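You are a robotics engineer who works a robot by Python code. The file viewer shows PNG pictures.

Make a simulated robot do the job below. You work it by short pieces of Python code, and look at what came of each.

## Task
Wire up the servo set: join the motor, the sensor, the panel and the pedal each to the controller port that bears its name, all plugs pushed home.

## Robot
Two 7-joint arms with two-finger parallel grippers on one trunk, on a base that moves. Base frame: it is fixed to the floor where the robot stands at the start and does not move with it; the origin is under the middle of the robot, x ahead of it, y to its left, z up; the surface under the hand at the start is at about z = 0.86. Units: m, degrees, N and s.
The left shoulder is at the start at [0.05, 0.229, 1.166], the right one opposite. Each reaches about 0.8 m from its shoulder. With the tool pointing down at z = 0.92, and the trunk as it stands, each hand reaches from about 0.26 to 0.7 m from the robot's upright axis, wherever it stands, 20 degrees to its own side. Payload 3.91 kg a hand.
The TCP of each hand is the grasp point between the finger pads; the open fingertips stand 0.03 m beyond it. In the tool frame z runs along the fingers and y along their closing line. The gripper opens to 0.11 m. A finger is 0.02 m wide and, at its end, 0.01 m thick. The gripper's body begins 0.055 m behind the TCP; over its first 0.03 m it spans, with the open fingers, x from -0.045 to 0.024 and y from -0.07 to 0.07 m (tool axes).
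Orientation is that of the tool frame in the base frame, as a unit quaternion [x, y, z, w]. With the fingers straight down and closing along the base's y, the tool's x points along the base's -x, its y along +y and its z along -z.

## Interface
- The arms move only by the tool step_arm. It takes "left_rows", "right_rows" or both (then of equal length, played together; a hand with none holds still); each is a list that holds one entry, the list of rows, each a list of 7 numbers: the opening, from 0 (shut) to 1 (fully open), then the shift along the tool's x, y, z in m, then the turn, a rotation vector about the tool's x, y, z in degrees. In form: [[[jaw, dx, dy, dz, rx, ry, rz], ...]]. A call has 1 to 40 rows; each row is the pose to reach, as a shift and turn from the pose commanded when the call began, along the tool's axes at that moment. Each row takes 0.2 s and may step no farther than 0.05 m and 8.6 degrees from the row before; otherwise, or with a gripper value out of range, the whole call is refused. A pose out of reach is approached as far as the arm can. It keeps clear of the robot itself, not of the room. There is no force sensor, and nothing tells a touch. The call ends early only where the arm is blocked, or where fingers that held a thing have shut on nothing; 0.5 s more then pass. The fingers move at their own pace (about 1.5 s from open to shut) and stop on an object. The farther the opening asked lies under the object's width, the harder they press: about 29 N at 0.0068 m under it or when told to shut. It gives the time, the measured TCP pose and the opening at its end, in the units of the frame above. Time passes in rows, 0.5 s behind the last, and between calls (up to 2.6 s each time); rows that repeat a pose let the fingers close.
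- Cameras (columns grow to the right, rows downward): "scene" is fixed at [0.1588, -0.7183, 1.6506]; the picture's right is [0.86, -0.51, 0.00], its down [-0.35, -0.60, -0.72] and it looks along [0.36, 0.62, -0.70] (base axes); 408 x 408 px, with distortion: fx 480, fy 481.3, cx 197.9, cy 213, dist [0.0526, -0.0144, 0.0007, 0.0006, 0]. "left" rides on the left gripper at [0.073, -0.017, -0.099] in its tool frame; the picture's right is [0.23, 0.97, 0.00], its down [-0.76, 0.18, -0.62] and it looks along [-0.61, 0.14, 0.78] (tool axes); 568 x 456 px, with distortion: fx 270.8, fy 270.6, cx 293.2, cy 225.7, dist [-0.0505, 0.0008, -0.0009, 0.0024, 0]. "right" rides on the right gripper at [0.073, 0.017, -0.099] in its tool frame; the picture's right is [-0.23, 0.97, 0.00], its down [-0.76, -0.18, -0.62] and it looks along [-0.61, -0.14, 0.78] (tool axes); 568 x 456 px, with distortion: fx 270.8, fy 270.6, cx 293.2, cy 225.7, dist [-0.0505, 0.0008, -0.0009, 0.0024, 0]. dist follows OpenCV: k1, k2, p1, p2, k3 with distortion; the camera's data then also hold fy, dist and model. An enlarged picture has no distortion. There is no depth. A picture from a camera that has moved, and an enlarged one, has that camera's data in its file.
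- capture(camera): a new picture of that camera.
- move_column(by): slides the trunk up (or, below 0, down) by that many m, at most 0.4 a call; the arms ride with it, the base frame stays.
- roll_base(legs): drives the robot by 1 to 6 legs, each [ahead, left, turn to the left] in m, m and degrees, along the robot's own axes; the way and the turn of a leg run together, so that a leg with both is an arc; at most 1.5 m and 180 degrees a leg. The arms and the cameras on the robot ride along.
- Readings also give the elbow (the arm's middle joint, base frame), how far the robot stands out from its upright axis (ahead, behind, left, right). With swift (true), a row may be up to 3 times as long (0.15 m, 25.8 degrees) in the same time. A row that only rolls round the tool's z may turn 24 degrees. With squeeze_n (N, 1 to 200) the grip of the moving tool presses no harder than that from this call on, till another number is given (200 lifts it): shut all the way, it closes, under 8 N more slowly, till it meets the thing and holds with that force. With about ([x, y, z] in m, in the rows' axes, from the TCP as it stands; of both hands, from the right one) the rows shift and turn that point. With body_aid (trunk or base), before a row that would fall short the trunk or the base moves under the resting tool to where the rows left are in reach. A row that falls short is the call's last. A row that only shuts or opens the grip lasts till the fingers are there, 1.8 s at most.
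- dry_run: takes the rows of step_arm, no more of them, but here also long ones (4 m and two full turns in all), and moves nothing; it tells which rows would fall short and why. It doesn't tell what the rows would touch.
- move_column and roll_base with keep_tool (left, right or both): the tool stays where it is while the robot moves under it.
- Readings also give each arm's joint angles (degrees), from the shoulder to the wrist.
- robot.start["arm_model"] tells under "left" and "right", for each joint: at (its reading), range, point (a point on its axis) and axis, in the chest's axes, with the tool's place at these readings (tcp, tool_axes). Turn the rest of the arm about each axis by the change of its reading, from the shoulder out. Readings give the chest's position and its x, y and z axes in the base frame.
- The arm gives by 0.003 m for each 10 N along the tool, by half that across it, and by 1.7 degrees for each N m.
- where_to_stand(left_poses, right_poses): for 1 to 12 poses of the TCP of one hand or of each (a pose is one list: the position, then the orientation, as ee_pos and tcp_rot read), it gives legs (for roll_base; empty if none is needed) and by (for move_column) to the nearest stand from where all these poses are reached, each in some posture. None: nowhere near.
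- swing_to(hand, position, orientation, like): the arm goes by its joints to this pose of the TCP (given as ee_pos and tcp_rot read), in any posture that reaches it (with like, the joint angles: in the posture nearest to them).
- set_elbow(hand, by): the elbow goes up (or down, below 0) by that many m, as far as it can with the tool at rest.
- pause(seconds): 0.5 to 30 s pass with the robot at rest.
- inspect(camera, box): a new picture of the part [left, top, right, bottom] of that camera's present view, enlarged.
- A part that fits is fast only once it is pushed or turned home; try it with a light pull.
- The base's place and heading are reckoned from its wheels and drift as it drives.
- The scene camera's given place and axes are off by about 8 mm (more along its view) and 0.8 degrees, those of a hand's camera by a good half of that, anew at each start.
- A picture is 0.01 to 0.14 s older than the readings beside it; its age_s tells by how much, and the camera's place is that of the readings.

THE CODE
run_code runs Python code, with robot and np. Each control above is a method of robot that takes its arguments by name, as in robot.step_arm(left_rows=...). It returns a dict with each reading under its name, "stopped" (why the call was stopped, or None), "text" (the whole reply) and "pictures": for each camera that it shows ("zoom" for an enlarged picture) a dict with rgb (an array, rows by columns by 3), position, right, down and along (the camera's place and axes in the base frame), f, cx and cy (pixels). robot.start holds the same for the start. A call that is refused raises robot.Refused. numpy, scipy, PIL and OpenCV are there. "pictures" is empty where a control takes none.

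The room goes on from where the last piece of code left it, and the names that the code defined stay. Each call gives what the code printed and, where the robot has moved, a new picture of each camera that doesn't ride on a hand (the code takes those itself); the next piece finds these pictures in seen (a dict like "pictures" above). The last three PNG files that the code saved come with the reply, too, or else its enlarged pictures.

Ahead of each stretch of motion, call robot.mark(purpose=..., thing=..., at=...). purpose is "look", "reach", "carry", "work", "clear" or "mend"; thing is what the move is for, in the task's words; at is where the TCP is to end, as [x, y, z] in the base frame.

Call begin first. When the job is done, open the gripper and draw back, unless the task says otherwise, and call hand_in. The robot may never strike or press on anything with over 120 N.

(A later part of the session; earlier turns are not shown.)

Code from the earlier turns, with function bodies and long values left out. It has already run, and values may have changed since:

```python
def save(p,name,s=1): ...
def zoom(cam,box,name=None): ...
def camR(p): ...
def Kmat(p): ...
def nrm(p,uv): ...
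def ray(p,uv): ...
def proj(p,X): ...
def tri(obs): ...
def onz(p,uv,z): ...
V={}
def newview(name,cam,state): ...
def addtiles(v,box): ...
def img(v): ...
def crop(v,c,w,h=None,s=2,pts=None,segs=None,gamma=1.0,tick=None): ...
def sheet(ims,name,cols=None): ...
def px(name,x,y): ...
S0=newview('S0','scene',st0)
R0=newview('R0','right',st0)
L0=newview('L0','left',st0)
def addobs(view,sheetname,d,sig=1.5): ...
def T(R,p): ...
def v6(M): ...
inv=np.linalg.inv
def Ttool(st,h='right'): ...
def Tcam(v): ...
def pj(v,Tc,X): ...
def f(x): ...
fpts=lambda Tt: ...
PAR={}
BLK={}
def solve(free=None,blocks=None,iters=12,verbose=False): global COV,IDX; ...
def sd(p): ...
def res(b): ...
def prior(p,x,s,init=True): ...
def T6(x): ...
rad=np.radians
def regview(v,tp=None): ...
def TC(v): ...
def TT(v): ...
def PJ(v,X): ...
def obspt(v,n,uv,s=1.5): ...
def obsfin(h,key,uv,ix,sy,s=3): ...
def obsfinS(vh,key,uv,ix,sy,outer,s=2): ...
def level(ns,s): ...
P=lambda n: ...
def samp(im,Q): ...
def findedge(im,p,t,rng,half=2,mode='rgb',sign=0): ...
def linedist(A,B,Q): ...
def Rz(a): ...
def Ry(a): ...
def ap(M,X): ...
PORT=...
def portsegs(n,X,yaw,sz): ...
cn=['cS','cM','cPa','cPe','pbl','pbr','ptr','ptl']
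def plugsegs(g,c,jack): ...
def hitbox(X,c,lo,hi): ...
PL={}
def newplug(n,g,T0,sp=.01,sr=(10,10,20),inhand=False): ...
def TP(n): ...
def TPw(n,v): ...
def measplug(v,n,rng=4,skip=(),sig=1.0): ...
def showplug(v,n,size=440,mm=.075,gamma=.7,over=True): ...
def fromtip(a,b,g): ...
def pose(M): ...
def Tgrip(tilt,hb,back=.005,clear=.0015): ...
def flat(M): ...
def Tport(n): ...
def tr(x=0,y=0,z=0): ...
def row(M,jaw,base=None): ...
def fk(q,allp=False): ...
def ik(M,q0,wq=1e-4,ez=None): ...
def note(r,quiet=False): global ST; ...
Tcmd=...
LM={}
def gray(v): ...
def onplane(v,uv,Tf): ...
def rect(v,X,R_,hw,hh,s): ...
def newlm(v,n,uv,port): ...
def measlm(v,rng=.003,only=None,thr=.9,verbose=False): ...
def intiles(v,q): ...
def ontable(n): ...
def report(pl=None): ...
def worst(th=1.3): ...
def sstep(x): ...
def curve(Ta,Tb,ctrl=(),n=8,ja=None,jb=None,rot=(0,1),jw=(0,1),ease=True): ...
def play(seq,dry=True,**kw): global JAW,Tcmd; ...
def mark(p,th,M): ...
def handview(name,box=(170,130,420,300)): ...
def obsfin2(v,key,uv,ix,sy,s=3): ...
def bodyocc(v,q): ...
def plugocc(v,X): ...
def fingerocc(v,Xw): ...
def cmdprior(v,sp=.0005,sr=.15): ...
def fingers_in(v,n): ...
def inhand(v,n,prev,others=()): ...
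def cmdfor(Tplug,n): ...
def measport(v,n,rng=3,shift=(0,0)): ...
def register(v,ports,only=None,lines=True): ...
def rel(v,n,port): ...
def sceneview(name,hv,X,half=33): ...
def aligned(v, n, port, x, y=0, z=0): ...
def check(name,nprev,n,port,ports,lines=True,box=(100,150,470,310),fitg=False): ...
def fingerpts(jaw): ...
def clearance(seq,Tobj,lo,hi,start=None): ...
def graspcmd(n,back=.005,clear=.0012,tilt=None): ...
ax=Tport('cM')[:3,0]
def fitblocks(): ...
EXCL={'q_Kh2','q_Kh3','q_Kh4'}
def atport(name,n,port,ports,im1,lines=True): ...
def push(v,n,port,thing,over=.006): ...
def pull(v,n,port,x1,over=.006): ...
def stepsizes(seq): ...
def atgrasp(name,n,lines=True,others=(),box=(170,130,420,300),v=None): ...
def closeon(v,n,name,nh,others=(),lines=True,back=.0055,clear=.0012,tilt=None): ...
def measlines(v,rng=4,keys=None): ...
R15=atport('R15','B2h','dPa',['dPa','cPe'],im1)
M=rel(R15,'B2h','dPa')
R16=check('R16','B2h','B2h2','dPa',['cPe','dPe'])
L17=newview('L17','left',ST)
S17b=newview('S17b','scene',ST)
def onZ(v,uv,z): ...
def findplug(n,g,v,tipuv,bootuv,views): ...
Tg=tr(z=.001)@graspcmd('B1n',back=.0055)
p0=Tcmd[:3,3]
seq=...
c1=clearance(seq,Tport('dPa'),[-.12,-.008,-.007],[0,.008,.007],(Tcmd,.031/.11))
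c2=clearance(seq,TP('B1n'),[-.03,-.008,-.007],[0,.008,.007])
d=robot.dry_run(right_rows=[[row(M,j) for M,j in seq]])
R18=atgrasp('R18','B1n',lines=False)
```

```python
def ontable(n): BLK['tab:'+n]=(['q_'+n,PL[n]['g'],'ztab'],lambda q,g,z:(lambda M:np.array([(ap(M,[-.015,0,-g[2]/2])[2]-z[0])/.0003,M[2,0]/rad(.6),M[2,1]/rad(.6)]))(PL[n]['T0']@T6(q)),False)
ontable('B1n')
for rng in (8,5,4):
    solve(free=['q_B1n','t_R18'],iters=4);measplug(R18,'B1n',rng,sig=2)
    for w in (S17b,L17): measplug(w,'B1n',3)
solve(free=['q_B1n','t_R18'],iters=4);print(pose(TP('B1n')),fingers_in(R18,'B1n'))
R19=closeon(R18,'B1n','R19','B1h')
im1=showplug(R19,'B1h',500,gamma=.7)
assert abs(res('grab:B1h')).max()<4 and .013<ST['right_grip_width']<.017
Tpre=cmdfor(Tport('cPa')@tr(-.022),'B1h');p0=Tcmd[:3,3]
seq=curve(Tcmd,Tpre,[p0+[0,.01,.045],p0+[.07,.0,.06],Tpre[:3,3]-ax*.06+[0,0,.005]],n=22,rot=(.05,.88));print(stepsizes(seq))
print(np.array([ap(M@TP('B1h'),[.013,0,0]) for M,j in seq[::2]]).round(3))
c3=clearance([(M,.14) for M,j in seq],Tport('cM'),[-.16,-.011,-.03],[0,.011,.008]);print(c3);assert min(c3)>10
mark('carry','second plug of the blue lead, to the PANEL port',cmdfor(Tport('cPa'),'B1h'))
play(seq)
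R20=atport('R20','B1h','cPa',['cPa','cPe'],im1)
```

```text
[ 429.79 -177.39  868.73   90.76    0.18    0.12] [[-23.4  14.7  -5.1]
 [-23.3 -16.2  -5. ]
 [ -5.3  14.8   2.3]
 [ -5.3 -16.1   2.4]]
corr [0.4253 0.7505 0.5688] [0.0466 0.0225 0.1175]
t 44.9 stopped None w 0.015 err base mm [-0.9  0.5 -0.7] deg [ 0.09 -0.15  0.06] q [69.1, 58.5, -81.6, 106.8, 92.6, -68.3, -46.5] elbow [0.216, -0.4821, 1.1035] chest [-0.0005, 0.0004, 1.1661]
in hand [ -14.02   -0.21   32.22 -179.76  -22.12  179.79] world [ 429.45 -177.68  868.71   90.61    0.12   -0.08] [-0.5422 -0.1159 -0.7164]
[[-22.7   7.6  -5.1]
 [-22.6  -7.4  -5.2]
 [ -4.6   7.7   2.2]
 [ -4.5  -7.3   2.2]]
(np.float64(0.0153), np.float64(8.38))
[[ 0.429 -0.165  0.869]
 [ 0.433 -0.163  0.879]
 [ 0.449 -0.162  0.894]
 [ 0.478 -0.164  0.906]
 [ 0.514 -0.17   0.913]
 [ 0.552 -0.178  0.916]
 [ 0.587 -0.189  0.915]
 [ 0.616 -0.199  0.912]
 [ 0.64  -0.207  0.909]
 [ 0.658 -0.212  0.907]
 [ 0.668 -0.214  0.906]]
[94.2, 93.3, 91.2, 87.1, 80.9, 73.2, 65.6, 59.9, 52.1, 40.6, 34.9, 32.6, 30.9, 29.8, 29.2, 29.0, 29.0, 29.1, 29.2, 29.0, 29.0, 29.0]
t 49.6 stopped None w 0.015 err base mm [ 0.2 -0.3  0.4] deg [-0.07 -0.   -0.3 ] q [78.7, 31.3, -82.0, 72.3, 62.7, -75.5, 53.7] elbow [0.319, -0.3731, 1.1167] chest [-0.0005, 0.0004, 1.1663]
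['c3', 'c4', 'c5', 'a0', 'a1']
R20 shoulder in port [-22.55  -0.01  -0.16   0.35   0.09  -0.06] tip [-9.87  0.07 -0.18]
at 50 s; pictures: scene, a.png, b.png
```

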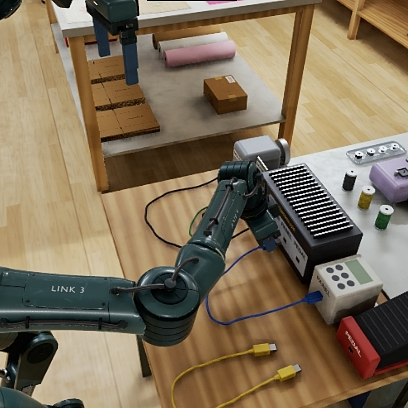

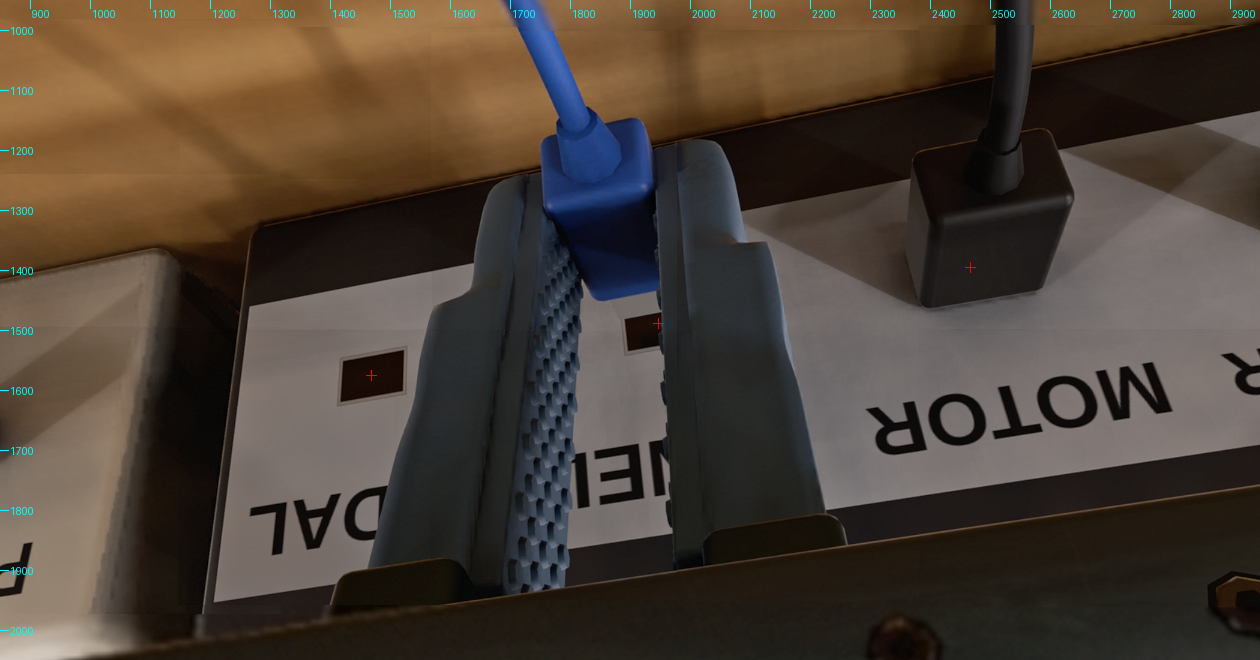

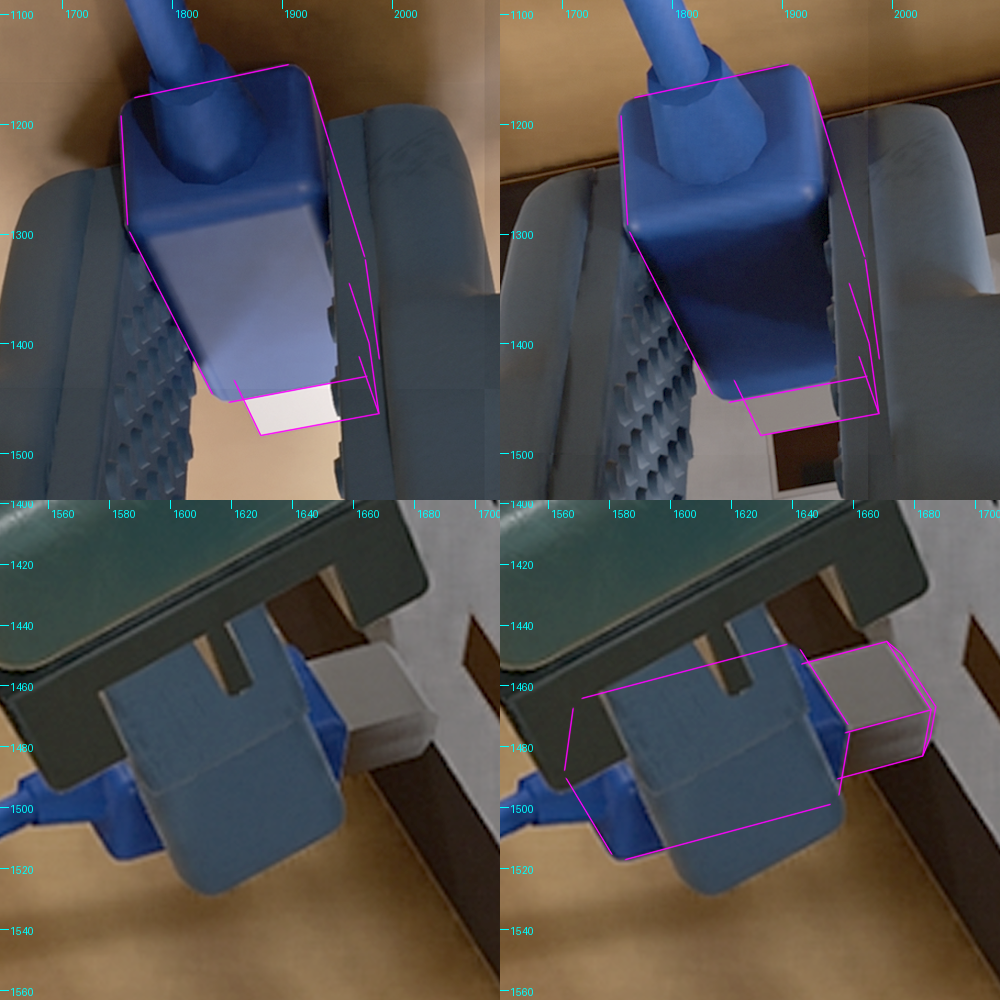

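```python
push(R20,'B1h','cPa','blue plug into the PANEL port',over=.0065)
R21=check('R21','B1h','B1h2','cPa',['cPe']);EXCL.add('q_B1h2');print(ST['chest axes'])
assert rel(R21,'B1h','cPa')[0,3]>-.0004
pull(R20,'B1h','cPa',-.0013,over=.0065)
R22=check('R22','B1h2','B1h3','cPa',['cPe']);EXCL.add('q_B1h3');print(ST['chest axes'])
S22b=newview('S22b','scene',ST);regview(S22b);addtiles(S22b,[160,230,340,408])
sheet([crop(S22b,(1500,1900),1100,1050,1)],'c.png')
```

```text
t 51.8 stopped None w 0.015 err base mm [-5.7  2.   0.1] deg [ 0.17  1.01 -0.14] q [79.2, 27.0, -81.1, 62.2, 64.1, -74.7, 48.3] elbow [0.3321, -0.3516, 1.1159] chest [-0.0017, 0.0008, 1.1666]
['c3', 'c4', 'c5', 'c10']
slip [-2.02  0.15  0.78 -0.05  1.92  0.13]
R21 shoulder in port [ 0.3   0.18  0.14 -0.18  0.93 -0.13] tip [12.98  0.14 -0.07]
R21 shoulder in port [-1.7   0.34  0.95 -0.24  2.86 -0.  ] tip [10.97  0.28  0.32]
tool-cmd in port axes [-6.3   0.19  0.75]
[[1.0, -0.0001, 0.0019], [0.0001, 1.0, -0.0002], [-0.0019, 0.0002, 1.0]]
R21 shoulder in port [ 0.3   0.18  0.14 -0.18  0.93 -0.13] tip [12.98  0.14 -0.07]
t 52.6 stopped None w 0.015 err base mm [ 1.5 -0.4 -0.5] deg [ 0.11 -0.04  0.13] q [79.0, 28.0, -81.1, 64.6, 63.0, -74.2, 50.0] elbow [0.3283, -0.3584, 1.1154] chest [0.0003, -0.0006, 1.1676]
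['c3', 'c4', 'c5', 'c10']
slip [-0.86  0.17  0.4  -0.09  0.85  0.04]
R22 shoulder in port [-1.72  0.35  0.79 -0.34  1.85  0.2 ] tip [10.95  0.27  0.38]
R22 shoulder in port [-2.56  0.52  1.22 -0.42  2.71  0.24] tip [10.1   0.43  0.63]
tool-cmd in port axes [ 1.05  0.16 -0.24]
[[1.0, 0.0002, -0.0004], [-0.0002, 1.0, 0.0002], [0.0004, -0.0002, 1.0]]
at 53 s; pictures: scene, a.png, c.png
```

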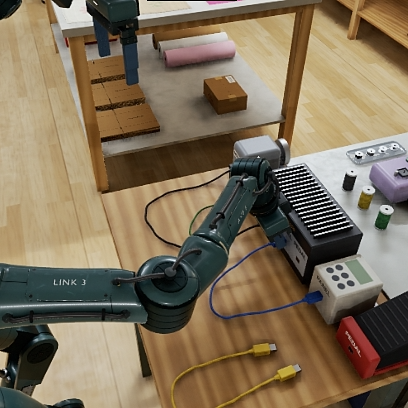

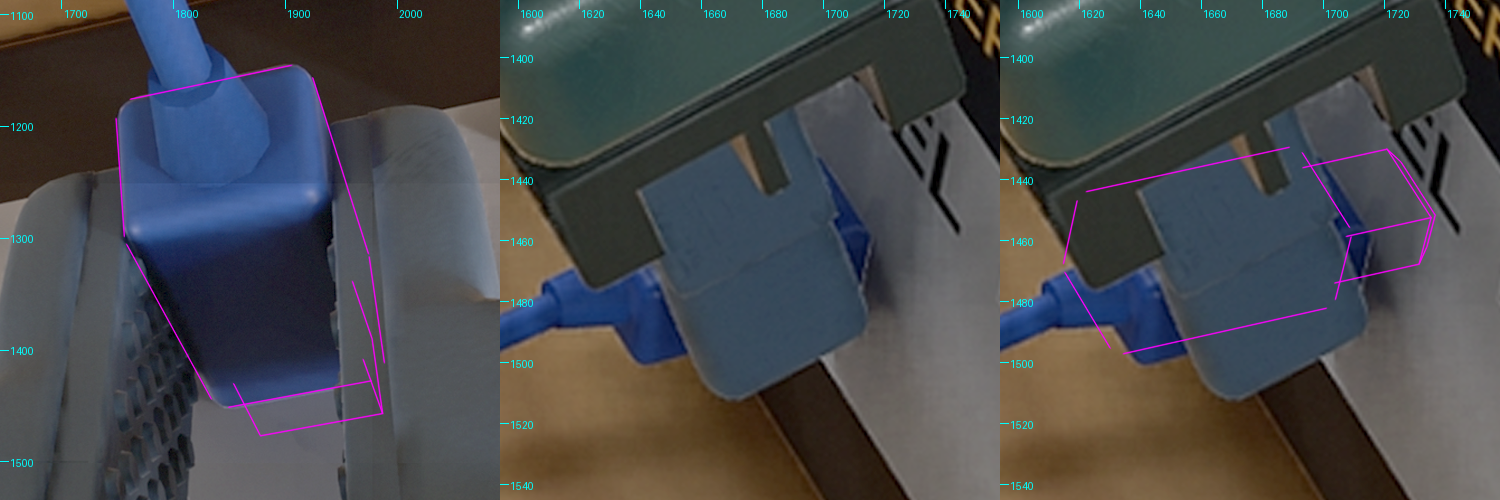

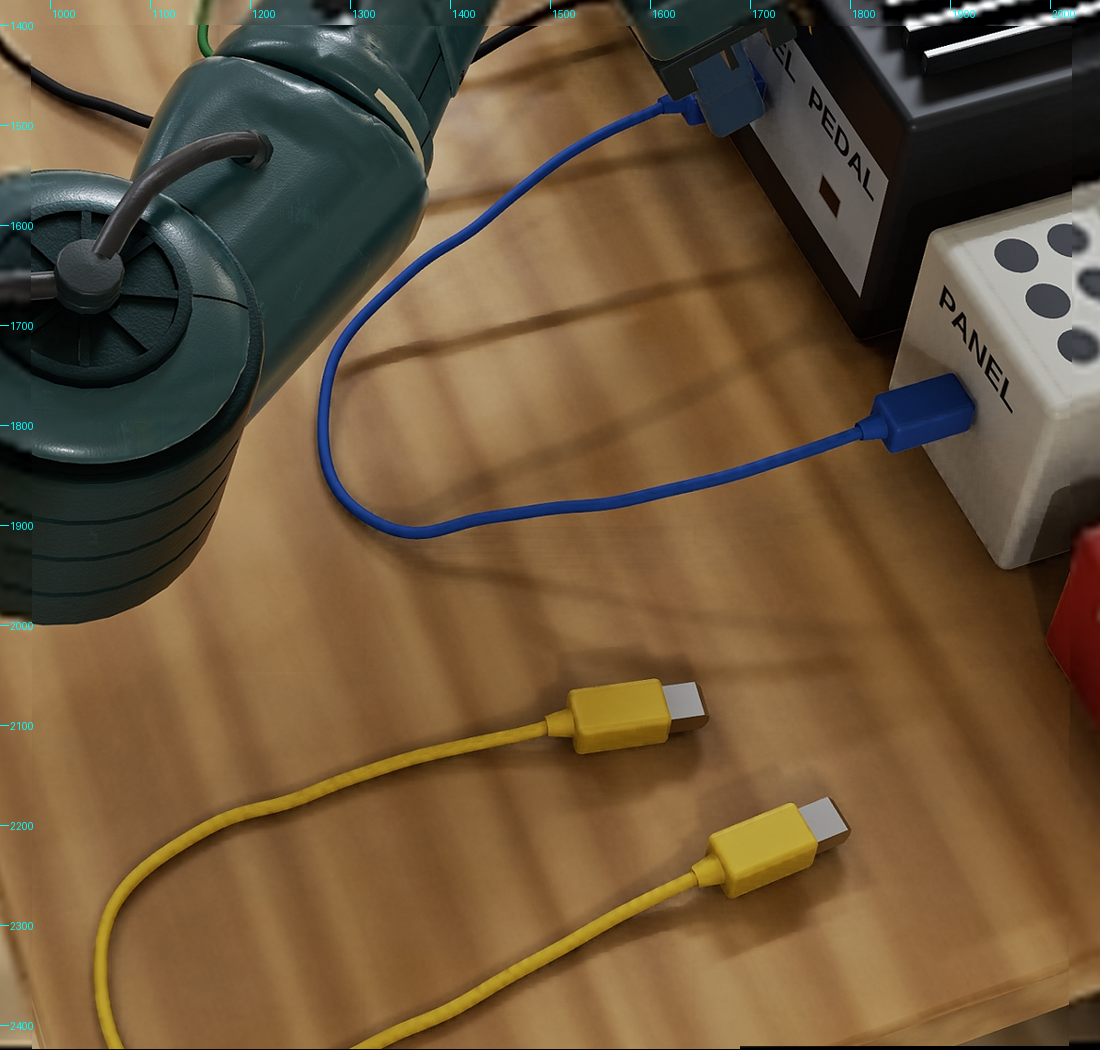

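```python
for n,g in [('cS','G'),('cM','K'),('cPa','B'),('dPa','B'),('cPe','Y'),('dPe','Y')]: newplug('H'+n,g,Tport(n));EXCL.add('q_H'+n)
rel(R22,'B1h','cPa')
sheet([showplug(R20,'B1h',450,gamma=.6),showplug(R21,'B1h',450,gamma=.6),showplug(R22,'B1h',450,gamma=.6),showplug(V['S21'],'HcPa',450),showplug(V['S22'],'HcPa',450),showplug(S22b,'HdPa',450)],'a.png',3)
findplug('Y1n','Y',S22b,px('c.png',700,698),px('c.png',547,727),[S22b])
findplug('Y2n','Y',S22b,px('c.png',838,813),px('c.png',695,876),[S22b])
sheet([showplug(S22b,'Y1n'),showplug(S22b,'Y2n')],'b.png')
print([onZ(S22b,px('c.png',*q),z).round(3) for q,z in [((410,533),.866),((600,503),.885),((750,468),.9),((324,430),.866),((430,260),.88),((100,970),.865)]])
```

```text
R22 shoulder in port [ 0.29  0.19  0.01 -0.29 -0.07  0.07] tip [12.98  0.13  0.03]
Y1n [ 512.35 -389.45  868.92  -21.94    0.05   -0.16] [np.float64(0.34)]
Y2n [ 524.   -444.47  868.93   -7.99   -0.03   -0.2 ] [np.float64(0.51)]
[array([ 0.481, -0.293,  0.866]), array([ 0.533, -0.325,  0.885]), array([ 0.575, -0.346,  0.9  ]), array([ 0.478, -0.243,  0.866]), array([ 0.543, -0.209,  0.88 ]), array([ 0.321, -0.373,  0.865])]
at 53 s; pictures: a.png, b.png
```

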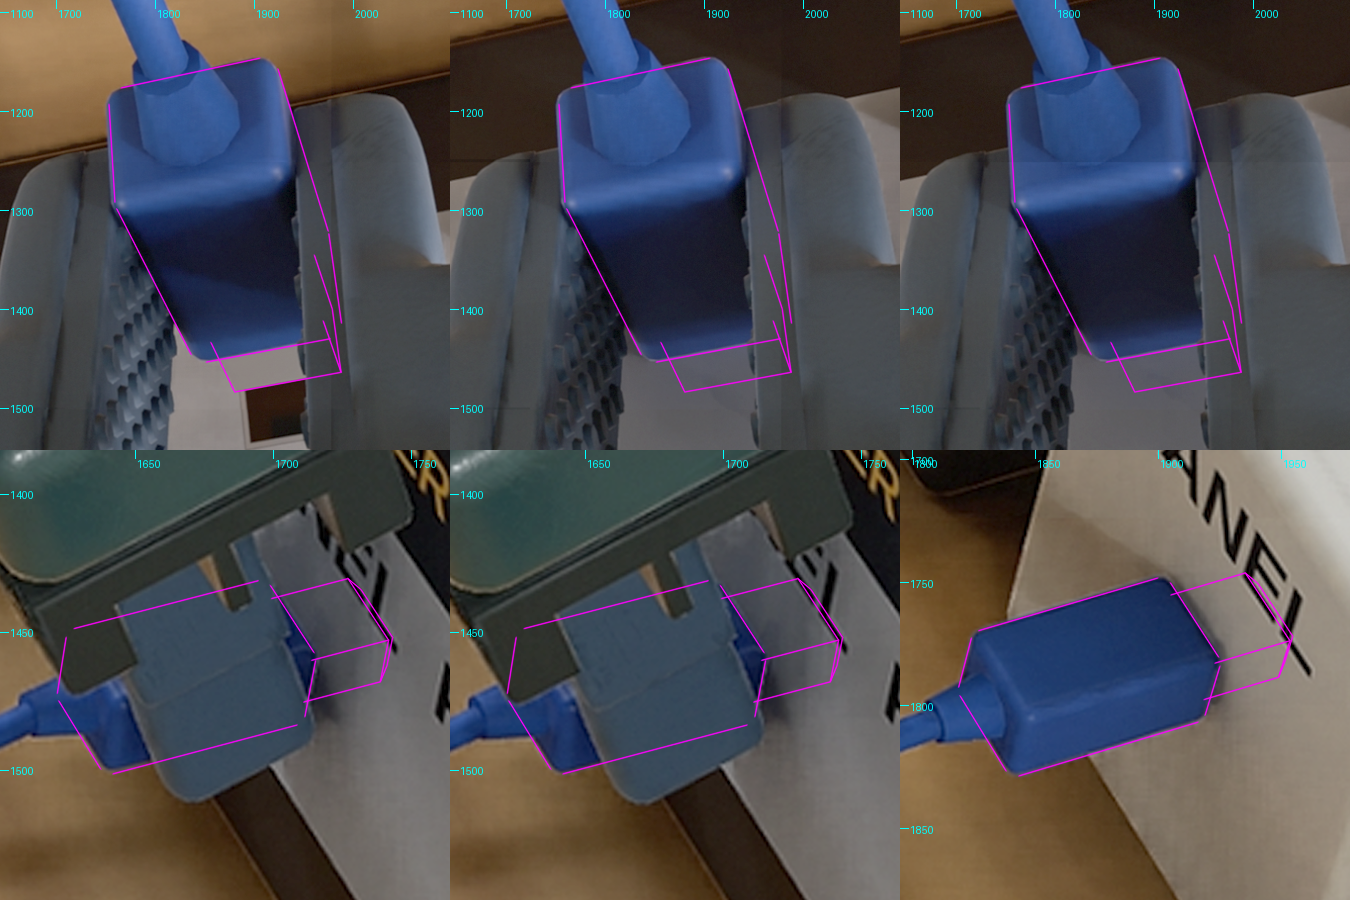

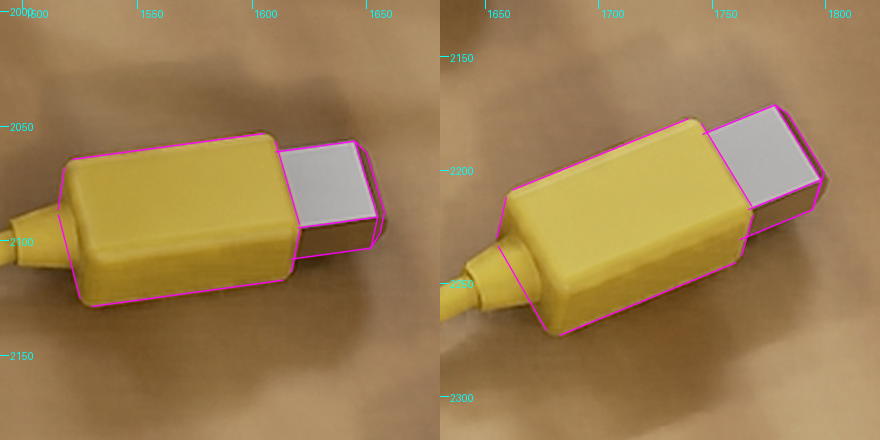

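```python
Tg=tr(z=.0007)@graspcmd('Y2n',back=.0055);p0=Tcmd[:3,3]
seq=curve(Tcmd,Tg,[p0+[0,0,.05]-ax*.018,p0+[0,0,.06]-ax*.04,Tg[:3,3]+[-.005,0,.11],Tg[:3,3]+[-.005,0,.07]],n=17,ja=.031/.11,rot=(.15,.85))
c1=clearance(seq,Tport('cPa'),[-.12,-.008,-.007],[0,.008,.007],(Tcmd,.031/.11));c2=clearance(seq,TP('Y2n'),[-.03,-.008,-.007],[0,.008,.007]);c3=clearance(seq,Tport('dPa'),[-.15,-.008,-.007],[0,.008,.007]);c4=clearance(seq,TP('Y1n'),[-.05,-.008,-.007],[.013,.008,.007]);print(c1,c2,c3,c4,stepsizes(seq))
assert min(c1+c2+c3+c4)>3
d=robot.dry_run(right_rows=[[row(M,j) for M,j in seq]]);print(d['text'])
assert 'every row' in d['text']
mark('clear','blue plug in the PANEL port',seq[3][0])
play([(Tcmd,.031/.11)],dry=False)
mark('reach','first plug of the yellow lead, for the pedal',Tg)
play(seq)
R23=atgrasp('R23','Y2n',lines=False)
```

```text
[7.2, 7.3, 7.8, 17.7, 28.3, 37.1, 54.4, 77.7, 103.9, 131.1, 157.9, 182.6, 202.5, 215.2, 220.3, 221.6, 221.8] [237.1, 236.8, 233.4, 221.6, 202.6, 179.7, 154.8, 129.4, 105.2, 84.1, 67.2, 53.7, 36.5, 18.2, 7.6, 7.5, 7.4] [117.5, 117.1, 114.0, 103.6, 86.7, 66.9, 48.8, 40.8, 39.6, 35.0, 32.8, 38.6, 53.2, 64.6, 69.8, 71.1, 71.5] [195.4, 195.1, 191.6, 180.1, 161.9, 140.5, 118.2, 97.4, 81.3, 72.9, 65.7, 53.8, 38.3, 25.3, 17.9, 16.5, 16.5] (np.float64(0.0317), np.float64(0.47))
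every row is in reach
t 53.2 stopped None w 0.031 err base mm [ 0.  0. -1.] deg [ 0.11 -0.04  0.13] q [78.9, 28.1, -81.1, 64.8, 62.9, -74.2, 50.2] elbow [0.3295, -0.3569, 1.1169] chest [-0.0001, -0.001, 1.1665]
t 56.9 stopped None w 0.031 err base mm [-1.5  0.3  0.8] deg [-0.07  0.16 -0.1 ] q [68.6, 74.0, -81.3, 95.5, 70.8, -60.0, 33.9] elbow [0.1475, -0.5195, 1.1295] chest [-0.0001, -0.001, 1.166]
[[-23.7  16.1  -4.8]
 [-23.6 -14.9  -4.9]
 [ -5.5  16.1   2.5]
 [ -5.5 -14.9   2.3]]
est-cmd [-0.1256  0.6206  0.4776] rms 0.6802645625915558
at 57 s; pictures: scene, a.png
```

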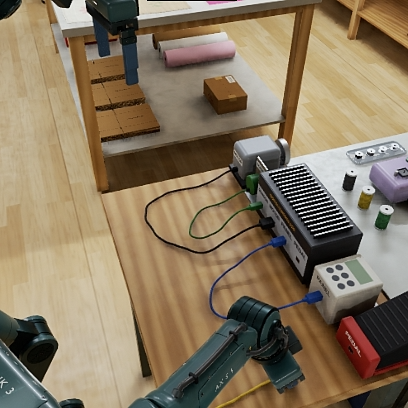

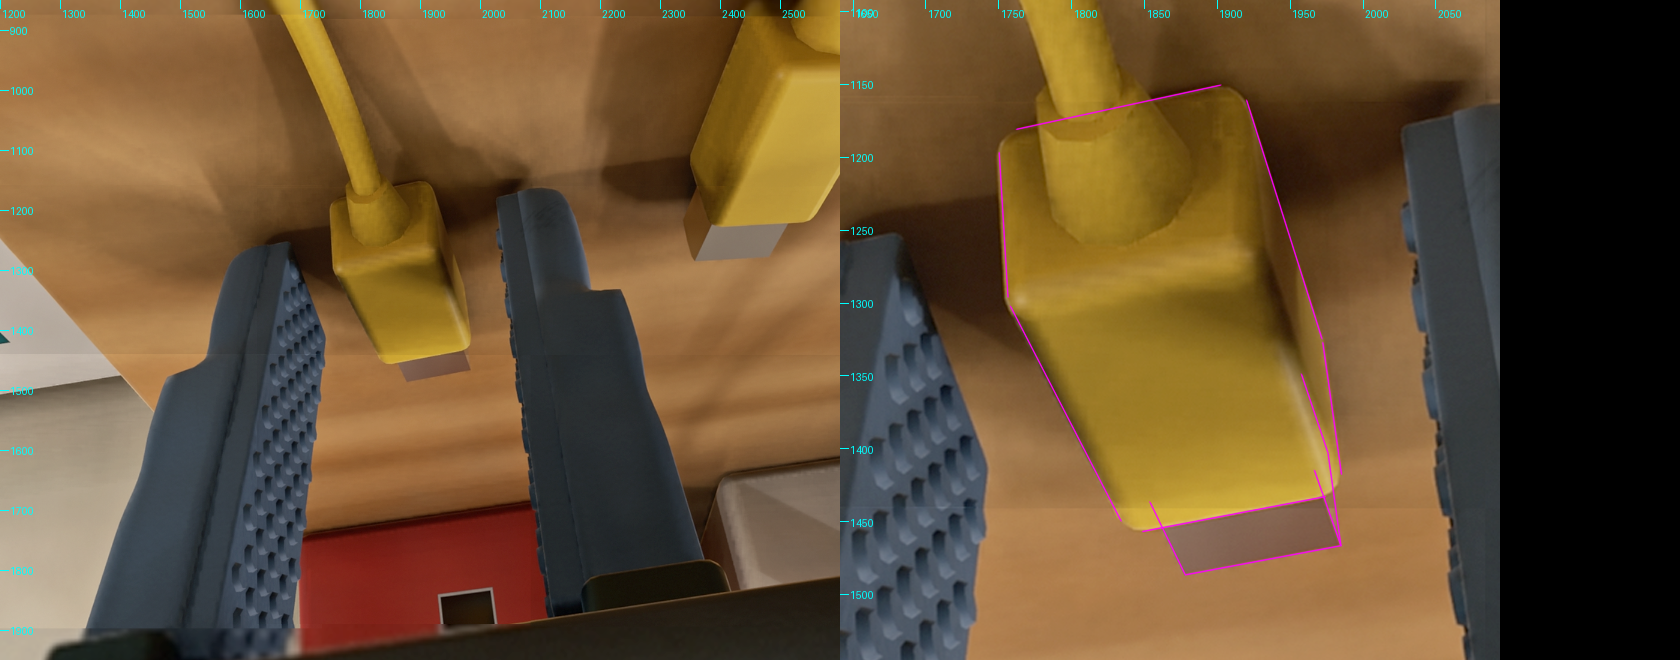

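```python
def edgeyaw(v,port,us,z,dx=.001):
    Tp=Tport(port);A=[ap(Tp,[dx,u,z-Tp[2,3]]) for u in us];q=PJ(v,A);t=(q[-1]-q[0])/np.linalg.norm(q[-1]-q[0]);X=[]
    for a,p in zip(A,q):
        if fingerocc(v,a) or not intiles(v,p): continue
        e=findedge(img(v),p,t,10,half=5,mode='chroma')
        if e is not None: X.append(ap(inv(Tp),onZ(v,e,z)))
    X=np.array(X);k=np.polyfit(X[:,1],X[:,0],1);return round(float(np.degrees(PAR[PORT[port][0]][0]-np.arctan(k[0]))),2),round(float(np.std(X[:,0]-np.polyval(k,X[:,1]))*1000),3),len(X)
ys=[edgeyaw(v,'dPe',np.linspace(-.032,.032,15),PAR['ztab'][0]+.0005,.002) for v in (R0,R15,R16,R23,S0)];print(ys)
w=np.array([1/(max(y[1],.05))**2*(y[2]/15)**3 for y in ys]);ye=float((w*np.array([y[0] for y in ys])).sum()/w.sum());print(ye)
assert -15<ye<-10.5
prior('yaw_e',[rad(ye)],[rad(.2)])
solve(free=['yaw_e','p_dPe','p_e0','p_e1','p_e2','sz_dPe']);print(np.degrees(PAR['yaw_e']),P('dPe'))
for rng in (10,6,4):
    measplug(R23,'Y1n',rng,sig=2);measplug(R23,'Y2n',4,sig=2);measport(R23,'dPe',min(rng,6));solve(free=['q_Y1n','q_Y2n','t_R23'],iters=4)
print(fingers_in(R23,'Y2n'))
R24=closeon(R23,'Y2n','R24','Y2h',others=['Y1n'])
im1=showplug(R24,'Y2h',500,gamma=.8)
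assert abs(res('grab:Y2h')).max()<4 and .013<ST['right_grip_width']<.017
Tpre=cmdfor(Tport('dPe')@tr(-.022),'Y2h');p0=Tcmd[:3,3]
mark('carry','first plug of the yellow lead, to the pedal',cmdfor(Tport('dPe'),'Y2h'))
play(curve(Tcmd,Tpre,[p0+[.003,0,.025],Tpre[:3,3]-ax*.03],n=8))
R25=atport('R25','Y2h','dPe',['dPe'],im1,lines=False)
```

```text
[(-11.62, 0.126, 15), (-11.57, 0.01, 15), (-11.51, 0.024, 15), (-9.13, 0.85, 12), (-11.5, 0.03, 15)]
-11.529974814366001
[-11.6651] [ 0.6255 -0.4715  0.8896]
[[-23.8  16.2  -4.8]
 [-23.9 -14.8  -4.7]
 [ -5.7  16.2   2.5]
 [ -5.8 -14.8   2.6]]
corr [ 0.2013 -0.6522  0.9444] [ 0.0585 -0.1991 -0.0522]
t 57.6 stopped None w 0.0149 err base mm [-0.6  0.8  0.5] deg [-0.13  0.36 -0.04] q [68.5, 74.0, -81.3, 95.4, 70.8, -59.9, 33.9] elbow [0.1474, -0.5216, 1.129] chest [-0.0001, -0.001, 1.166]
in hand [ -15.22   -0.17   31.73  179.61  -21.64 -179.76] world [ 523.91 -443.8   869.06   -7.5    -0.24    0.15] [ 0.2668  0.2358 -0.4738]
[[-23.6   7.8  -5.9]
 [-23.7  -7.1  -5.9]
 [ -5.4   7.7   1.3]
 [ -5.5  -7.2   1.3]]
t 59.6 stopped None w 0.0149 err base mm [ 0.2 -0.3  0.1] deg [-0.33 -0.02 -0.08] q [74.9, 60.5, -81.0, 72.6, 75.0, -64.0, 26.1] elbow [0.2171, -0.489, 1.1247] chest [-0.0001, -0.001, 1.1661]
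['e2']
R25 shoulder in port [-22.17   0.93  -0.32   0.28   0.02   0.33] tip [-9.51  1.   -0.32]
at 60 s; pictures: scene, a.png, b.png
```

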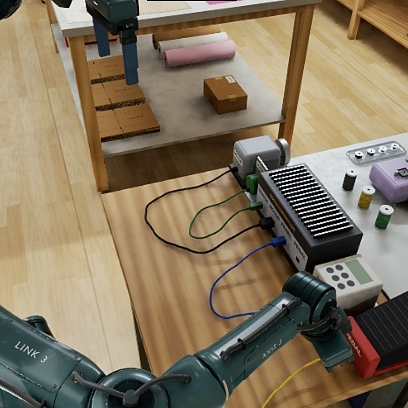

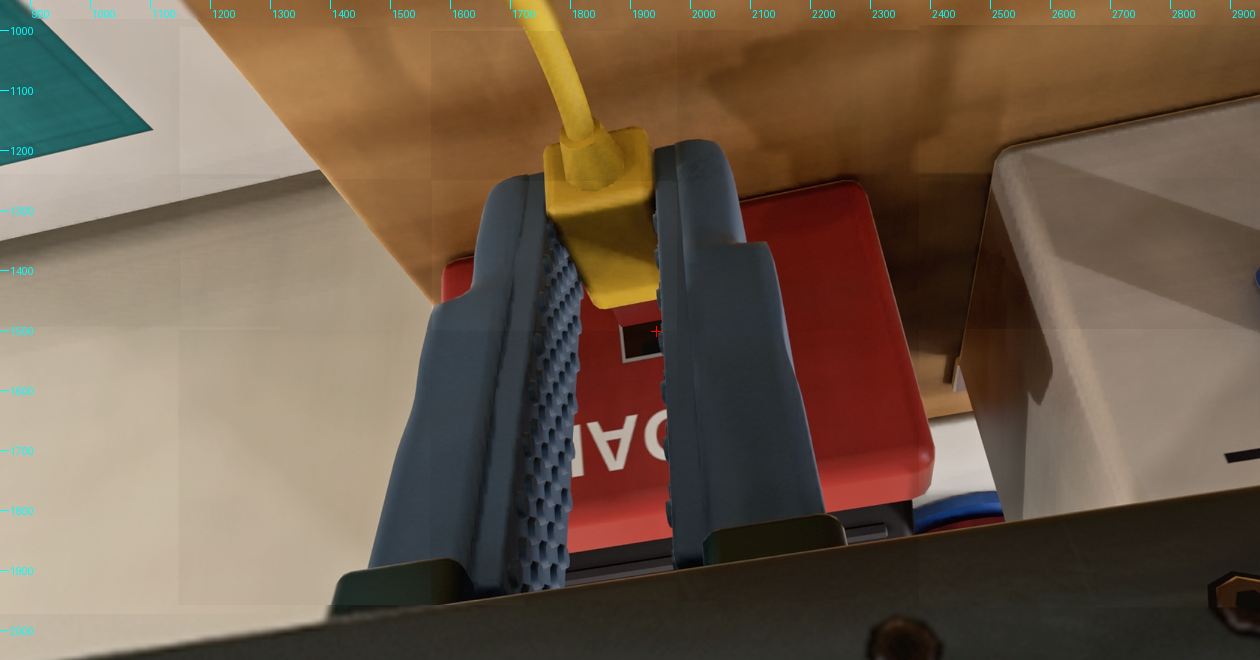

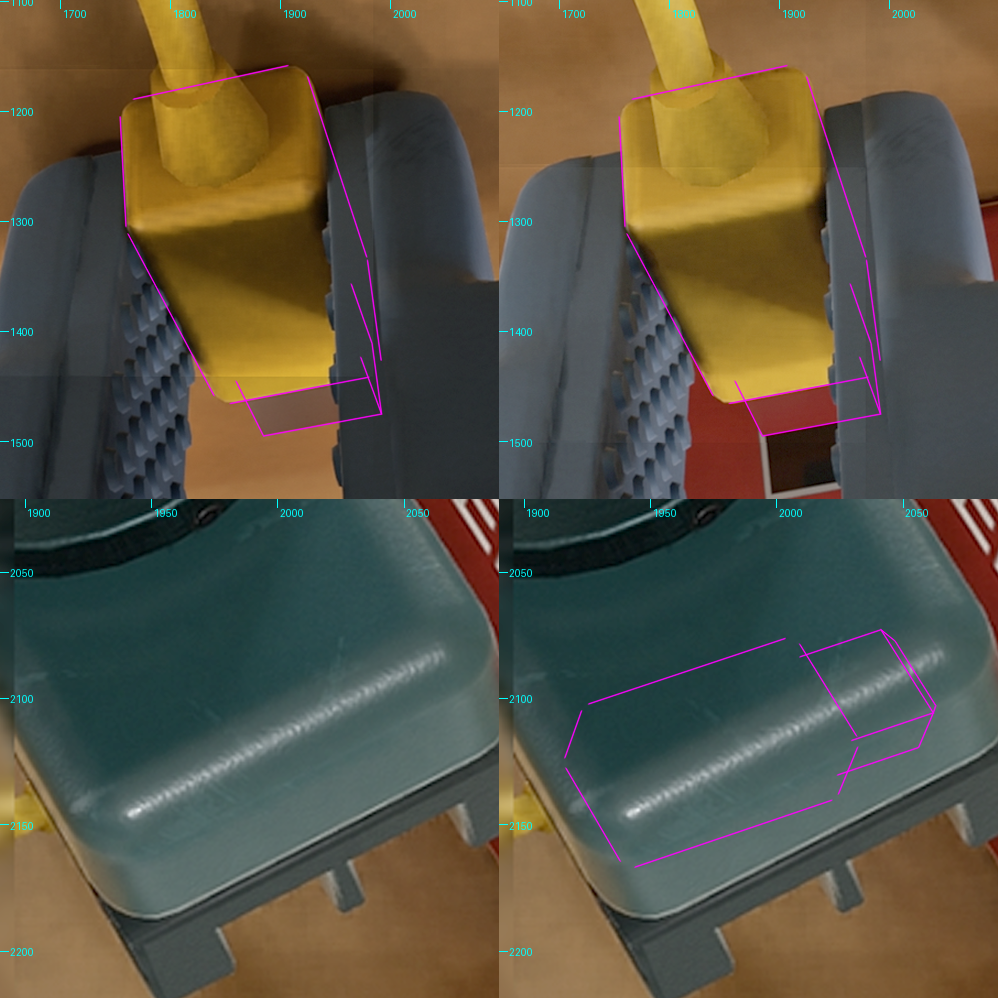

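```python
newlm(R15,'e3',PJ(R15,onplane(R25,px('a.png',612,446),Tport('dPe')))[0],'dPe');LM['e3']['h']=.0042
newlm(R15,'e4',PJ(R15,onplane(R25,px('a.png',640,441),Tport('dPe')))[0],'dPe');LM['e4']['h']=.0042
for v in (S0,R0,R16): print(measlm(v,only=['dPe']))
solve(free=['p_e3','p_e4'])
print(register(R25,['dPe'],only=['dPe'],lines=False));rel(R25,'Y2h','dPe')
for b in BLK:
    if ':R25' in b: print(b,res(b).round(1))
A,B=portsegs('dPe',P('dPe'),PAR['yaw_e'],PAR['sz_dPe'])
L25=newview('L25','left',ST);L25['cx']=2300.;addtiles(L25,[0,0,180,215]);regview(L25);L25['hv']=R25
print(register(L25,['cPe'],only=['cM','dPa'],lines=False))
sheet([crop(R25,PJ(R25,P('dPe'))[0],200,200,3,segs=list(zip(PJ(R25,A),PJ(R25,B)))),showplug(L25,'Y2h',600)],'b.png')
sheet([crop(L25,(850,600),1100,1200,.8)],'c.png')
```

```text
['e0', 'e1', 'e2', 'e3', 'e4']
['e0', 'e1', 'e2', 'e3', 'e4']
['e0', 'e1', 'e2', 'e3', 'e4']
['e2', 'e3', 'e4']
R25 shoulder in port [-22.25   0.98  -0.27   0.28   0.02   0.32] tip [-9.59  1.05 -0.27]
cmd:R25 [ 0.6  1.4  0.3 -2.7  0.2 -1. ]
pt:R25:e2 [-0.7  0. ]
pt:R25:e3 [0.4 0.3]
pt:R25:e4 [0.6 0. ]
port:R25:dPe [-0.3 -0.3  0. ]
['c7', 'c8', 'c9', 'c10', 'a0', 'a1', 'a2']
at 60 s; pictures: b.png, c.png
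```

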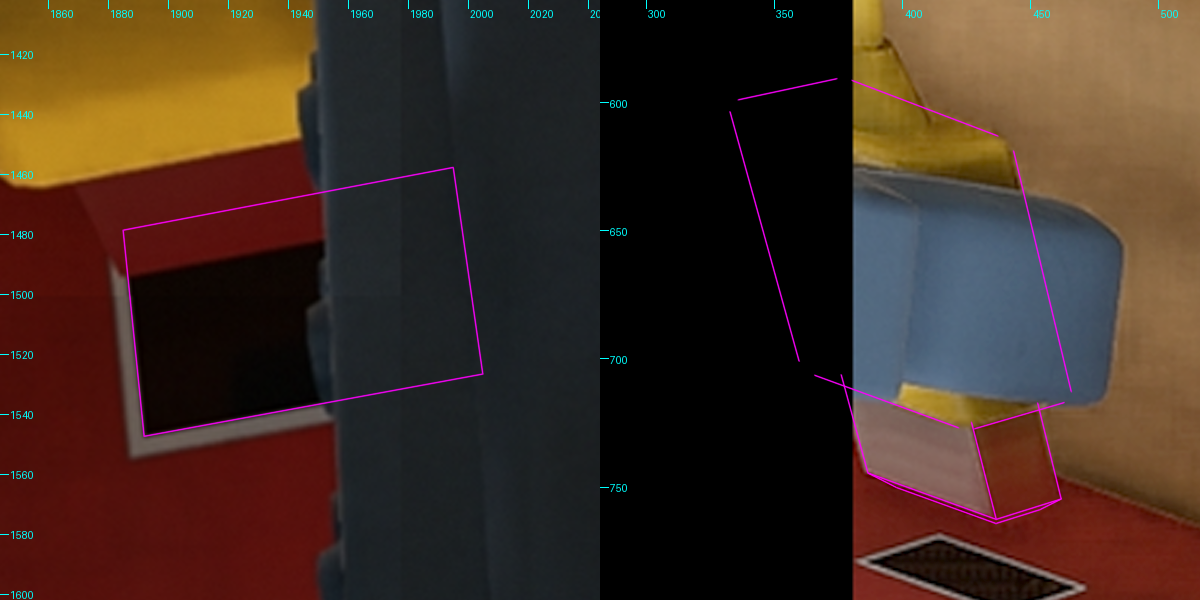

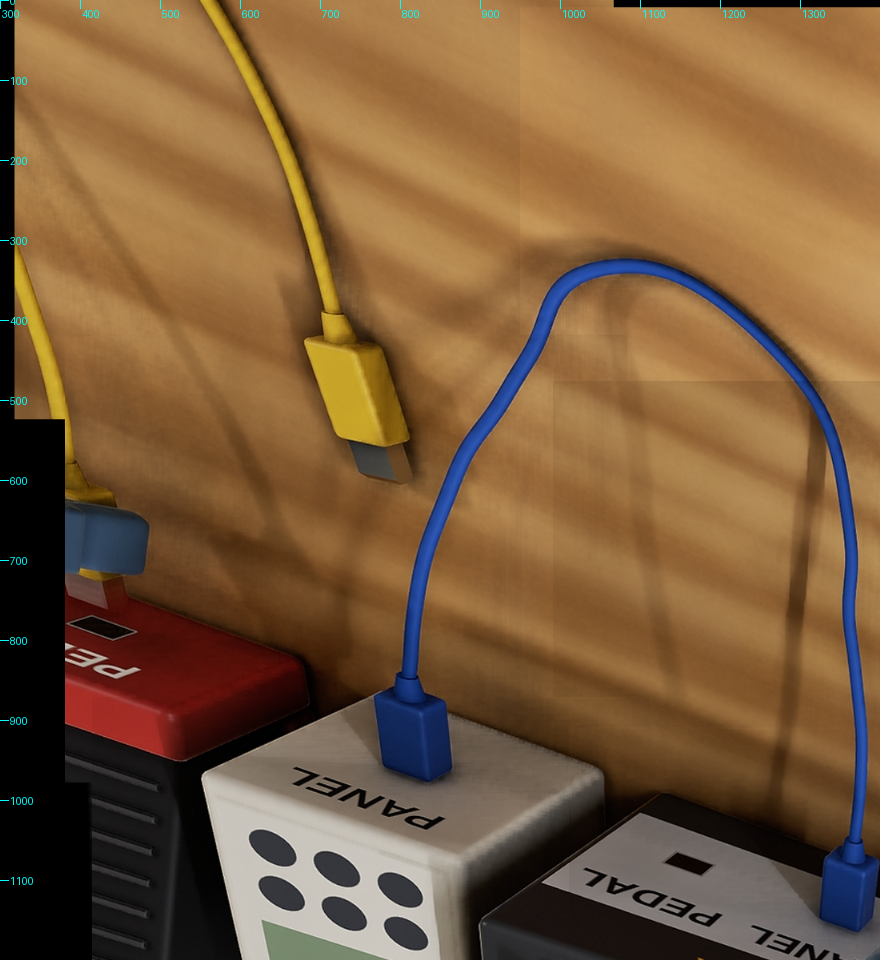

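```python
push(R25,'Y2h','dPe','yellow plug into the pedal',over=.0065)
def leftview(name,hv,box=(0,0,180,215)):
    v=newview(name,'left',ST);v['cx']=2300.;addtiles(v,box);regview(v);v['hv']=hv
    register(v,[],only=['cM','dPa'],lines=False);return v
R26=handview('R26',(100,150,470,310));R26['occ']=['Y2h'];print(register(R26,[],only=['dPe'],lines=False));rel(R26,'Y2h','dPe');print(ST['chest axes'])
L26=leftview('L26',R26)
sheet([showplug(R26,'Y2h',500),showplug(L26,'HdPe',500,over=False),showplug(L26,'HdPe',500)],'a.png')
sheet([crop(R26,(1900,1500),2100,1100,.6,gamma=.8,pts=PJ(R26,[P(n) for n in ['dPe','e3','e4']]))],'b.png')
```

```text
t 61.7 stopped None w 0.0149 err base mm [-6.5  1.8 -0.7] deg [-0.01  1.   -0.05] q [75.8, 54.9, -80.3, 62.7, 75.9, -65.5, 21.5] elbow [0.2406, -0.4705, 1.1211] chest [-0.0014, -0.0006, 1.1654]
['e4']
R26 shoulder in port [-0.14 -0.19  0.32 -0.09  1.08 -0.3 ] tip [12.52 -0.21  0.08]
[[1.0, -0.0002, 0.0016], [0.0002, 1.0, -0.0005], [-0.0016, 0.0005, 1.0]]
at 62 s; pictures: scene, a.png, b.png
```

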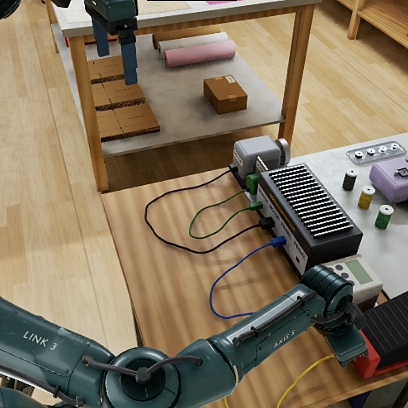

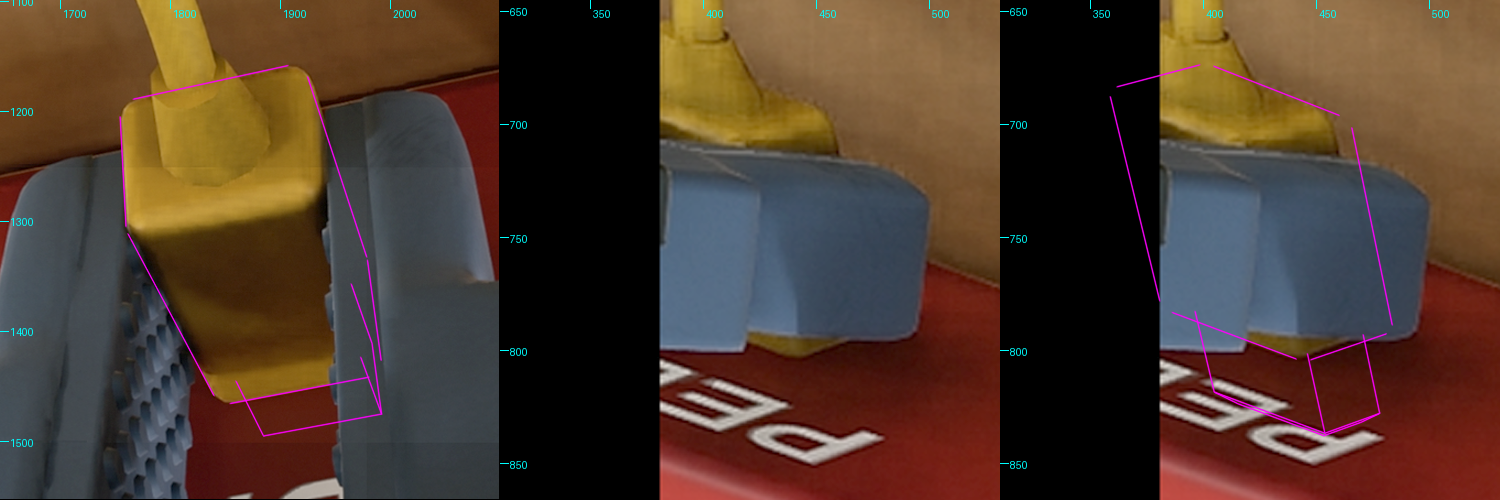

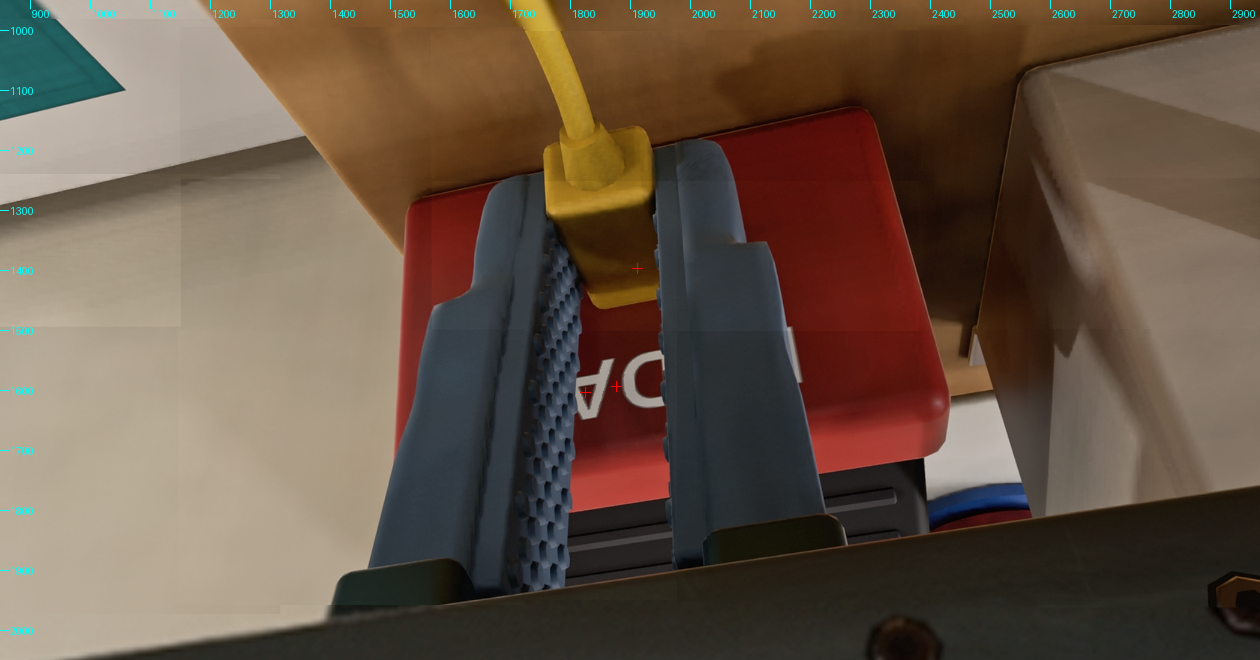

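```python
pull(R25,'Y2h','dPe',-.0014,over=.0065)
R27=handview('R27',(100,150,470,310));R27['occ']=['Y2h'];print(register(R27,[],only=['dPe'],lines=False));rel(R27,'Y2h','dPe');print(ST['chest axes'])
L27=leftview('L27',R27)
sheet([showplug(R27,'Y2h',500),showplug(L27,'HdPe',500,over=False),showplug(L27,'HdPe',500)],'a.png')
sheet([crop(L27,(850,600),1100,1200,.8)],'c.png')
S27b=newview('S27b','scene',ST);regview(S27b);addtiles(S27b,[190,270,330,380])
save(R27['raw'],'b.png',2)
```

```text
t 62.5 stopped None w 0.0149 err base mm [ 0.8  0.3 -1.6] deg [ 0.12  0.04 -0.04] q [75.4, 56.0, -80.2, 64.8, 75.1, -64.5, 22.9] elbow [0.2371, -0.4724, 1.1225] chest [0.0004, 0.0002, 1.167]
['e4']
R27 shoulder in port [ 0.33 -0.28 -0.03 -0.23  0.07 -0.32] tip [12.99 -0.34 -0.04]
[[1.0, 0.0002, -0.0003], [-0.0002, 1.0, 0.0001], [0.0003, -0.0001, 1.0]]
at 63 s; pictures: scene, a.png, c.png, b.png
```

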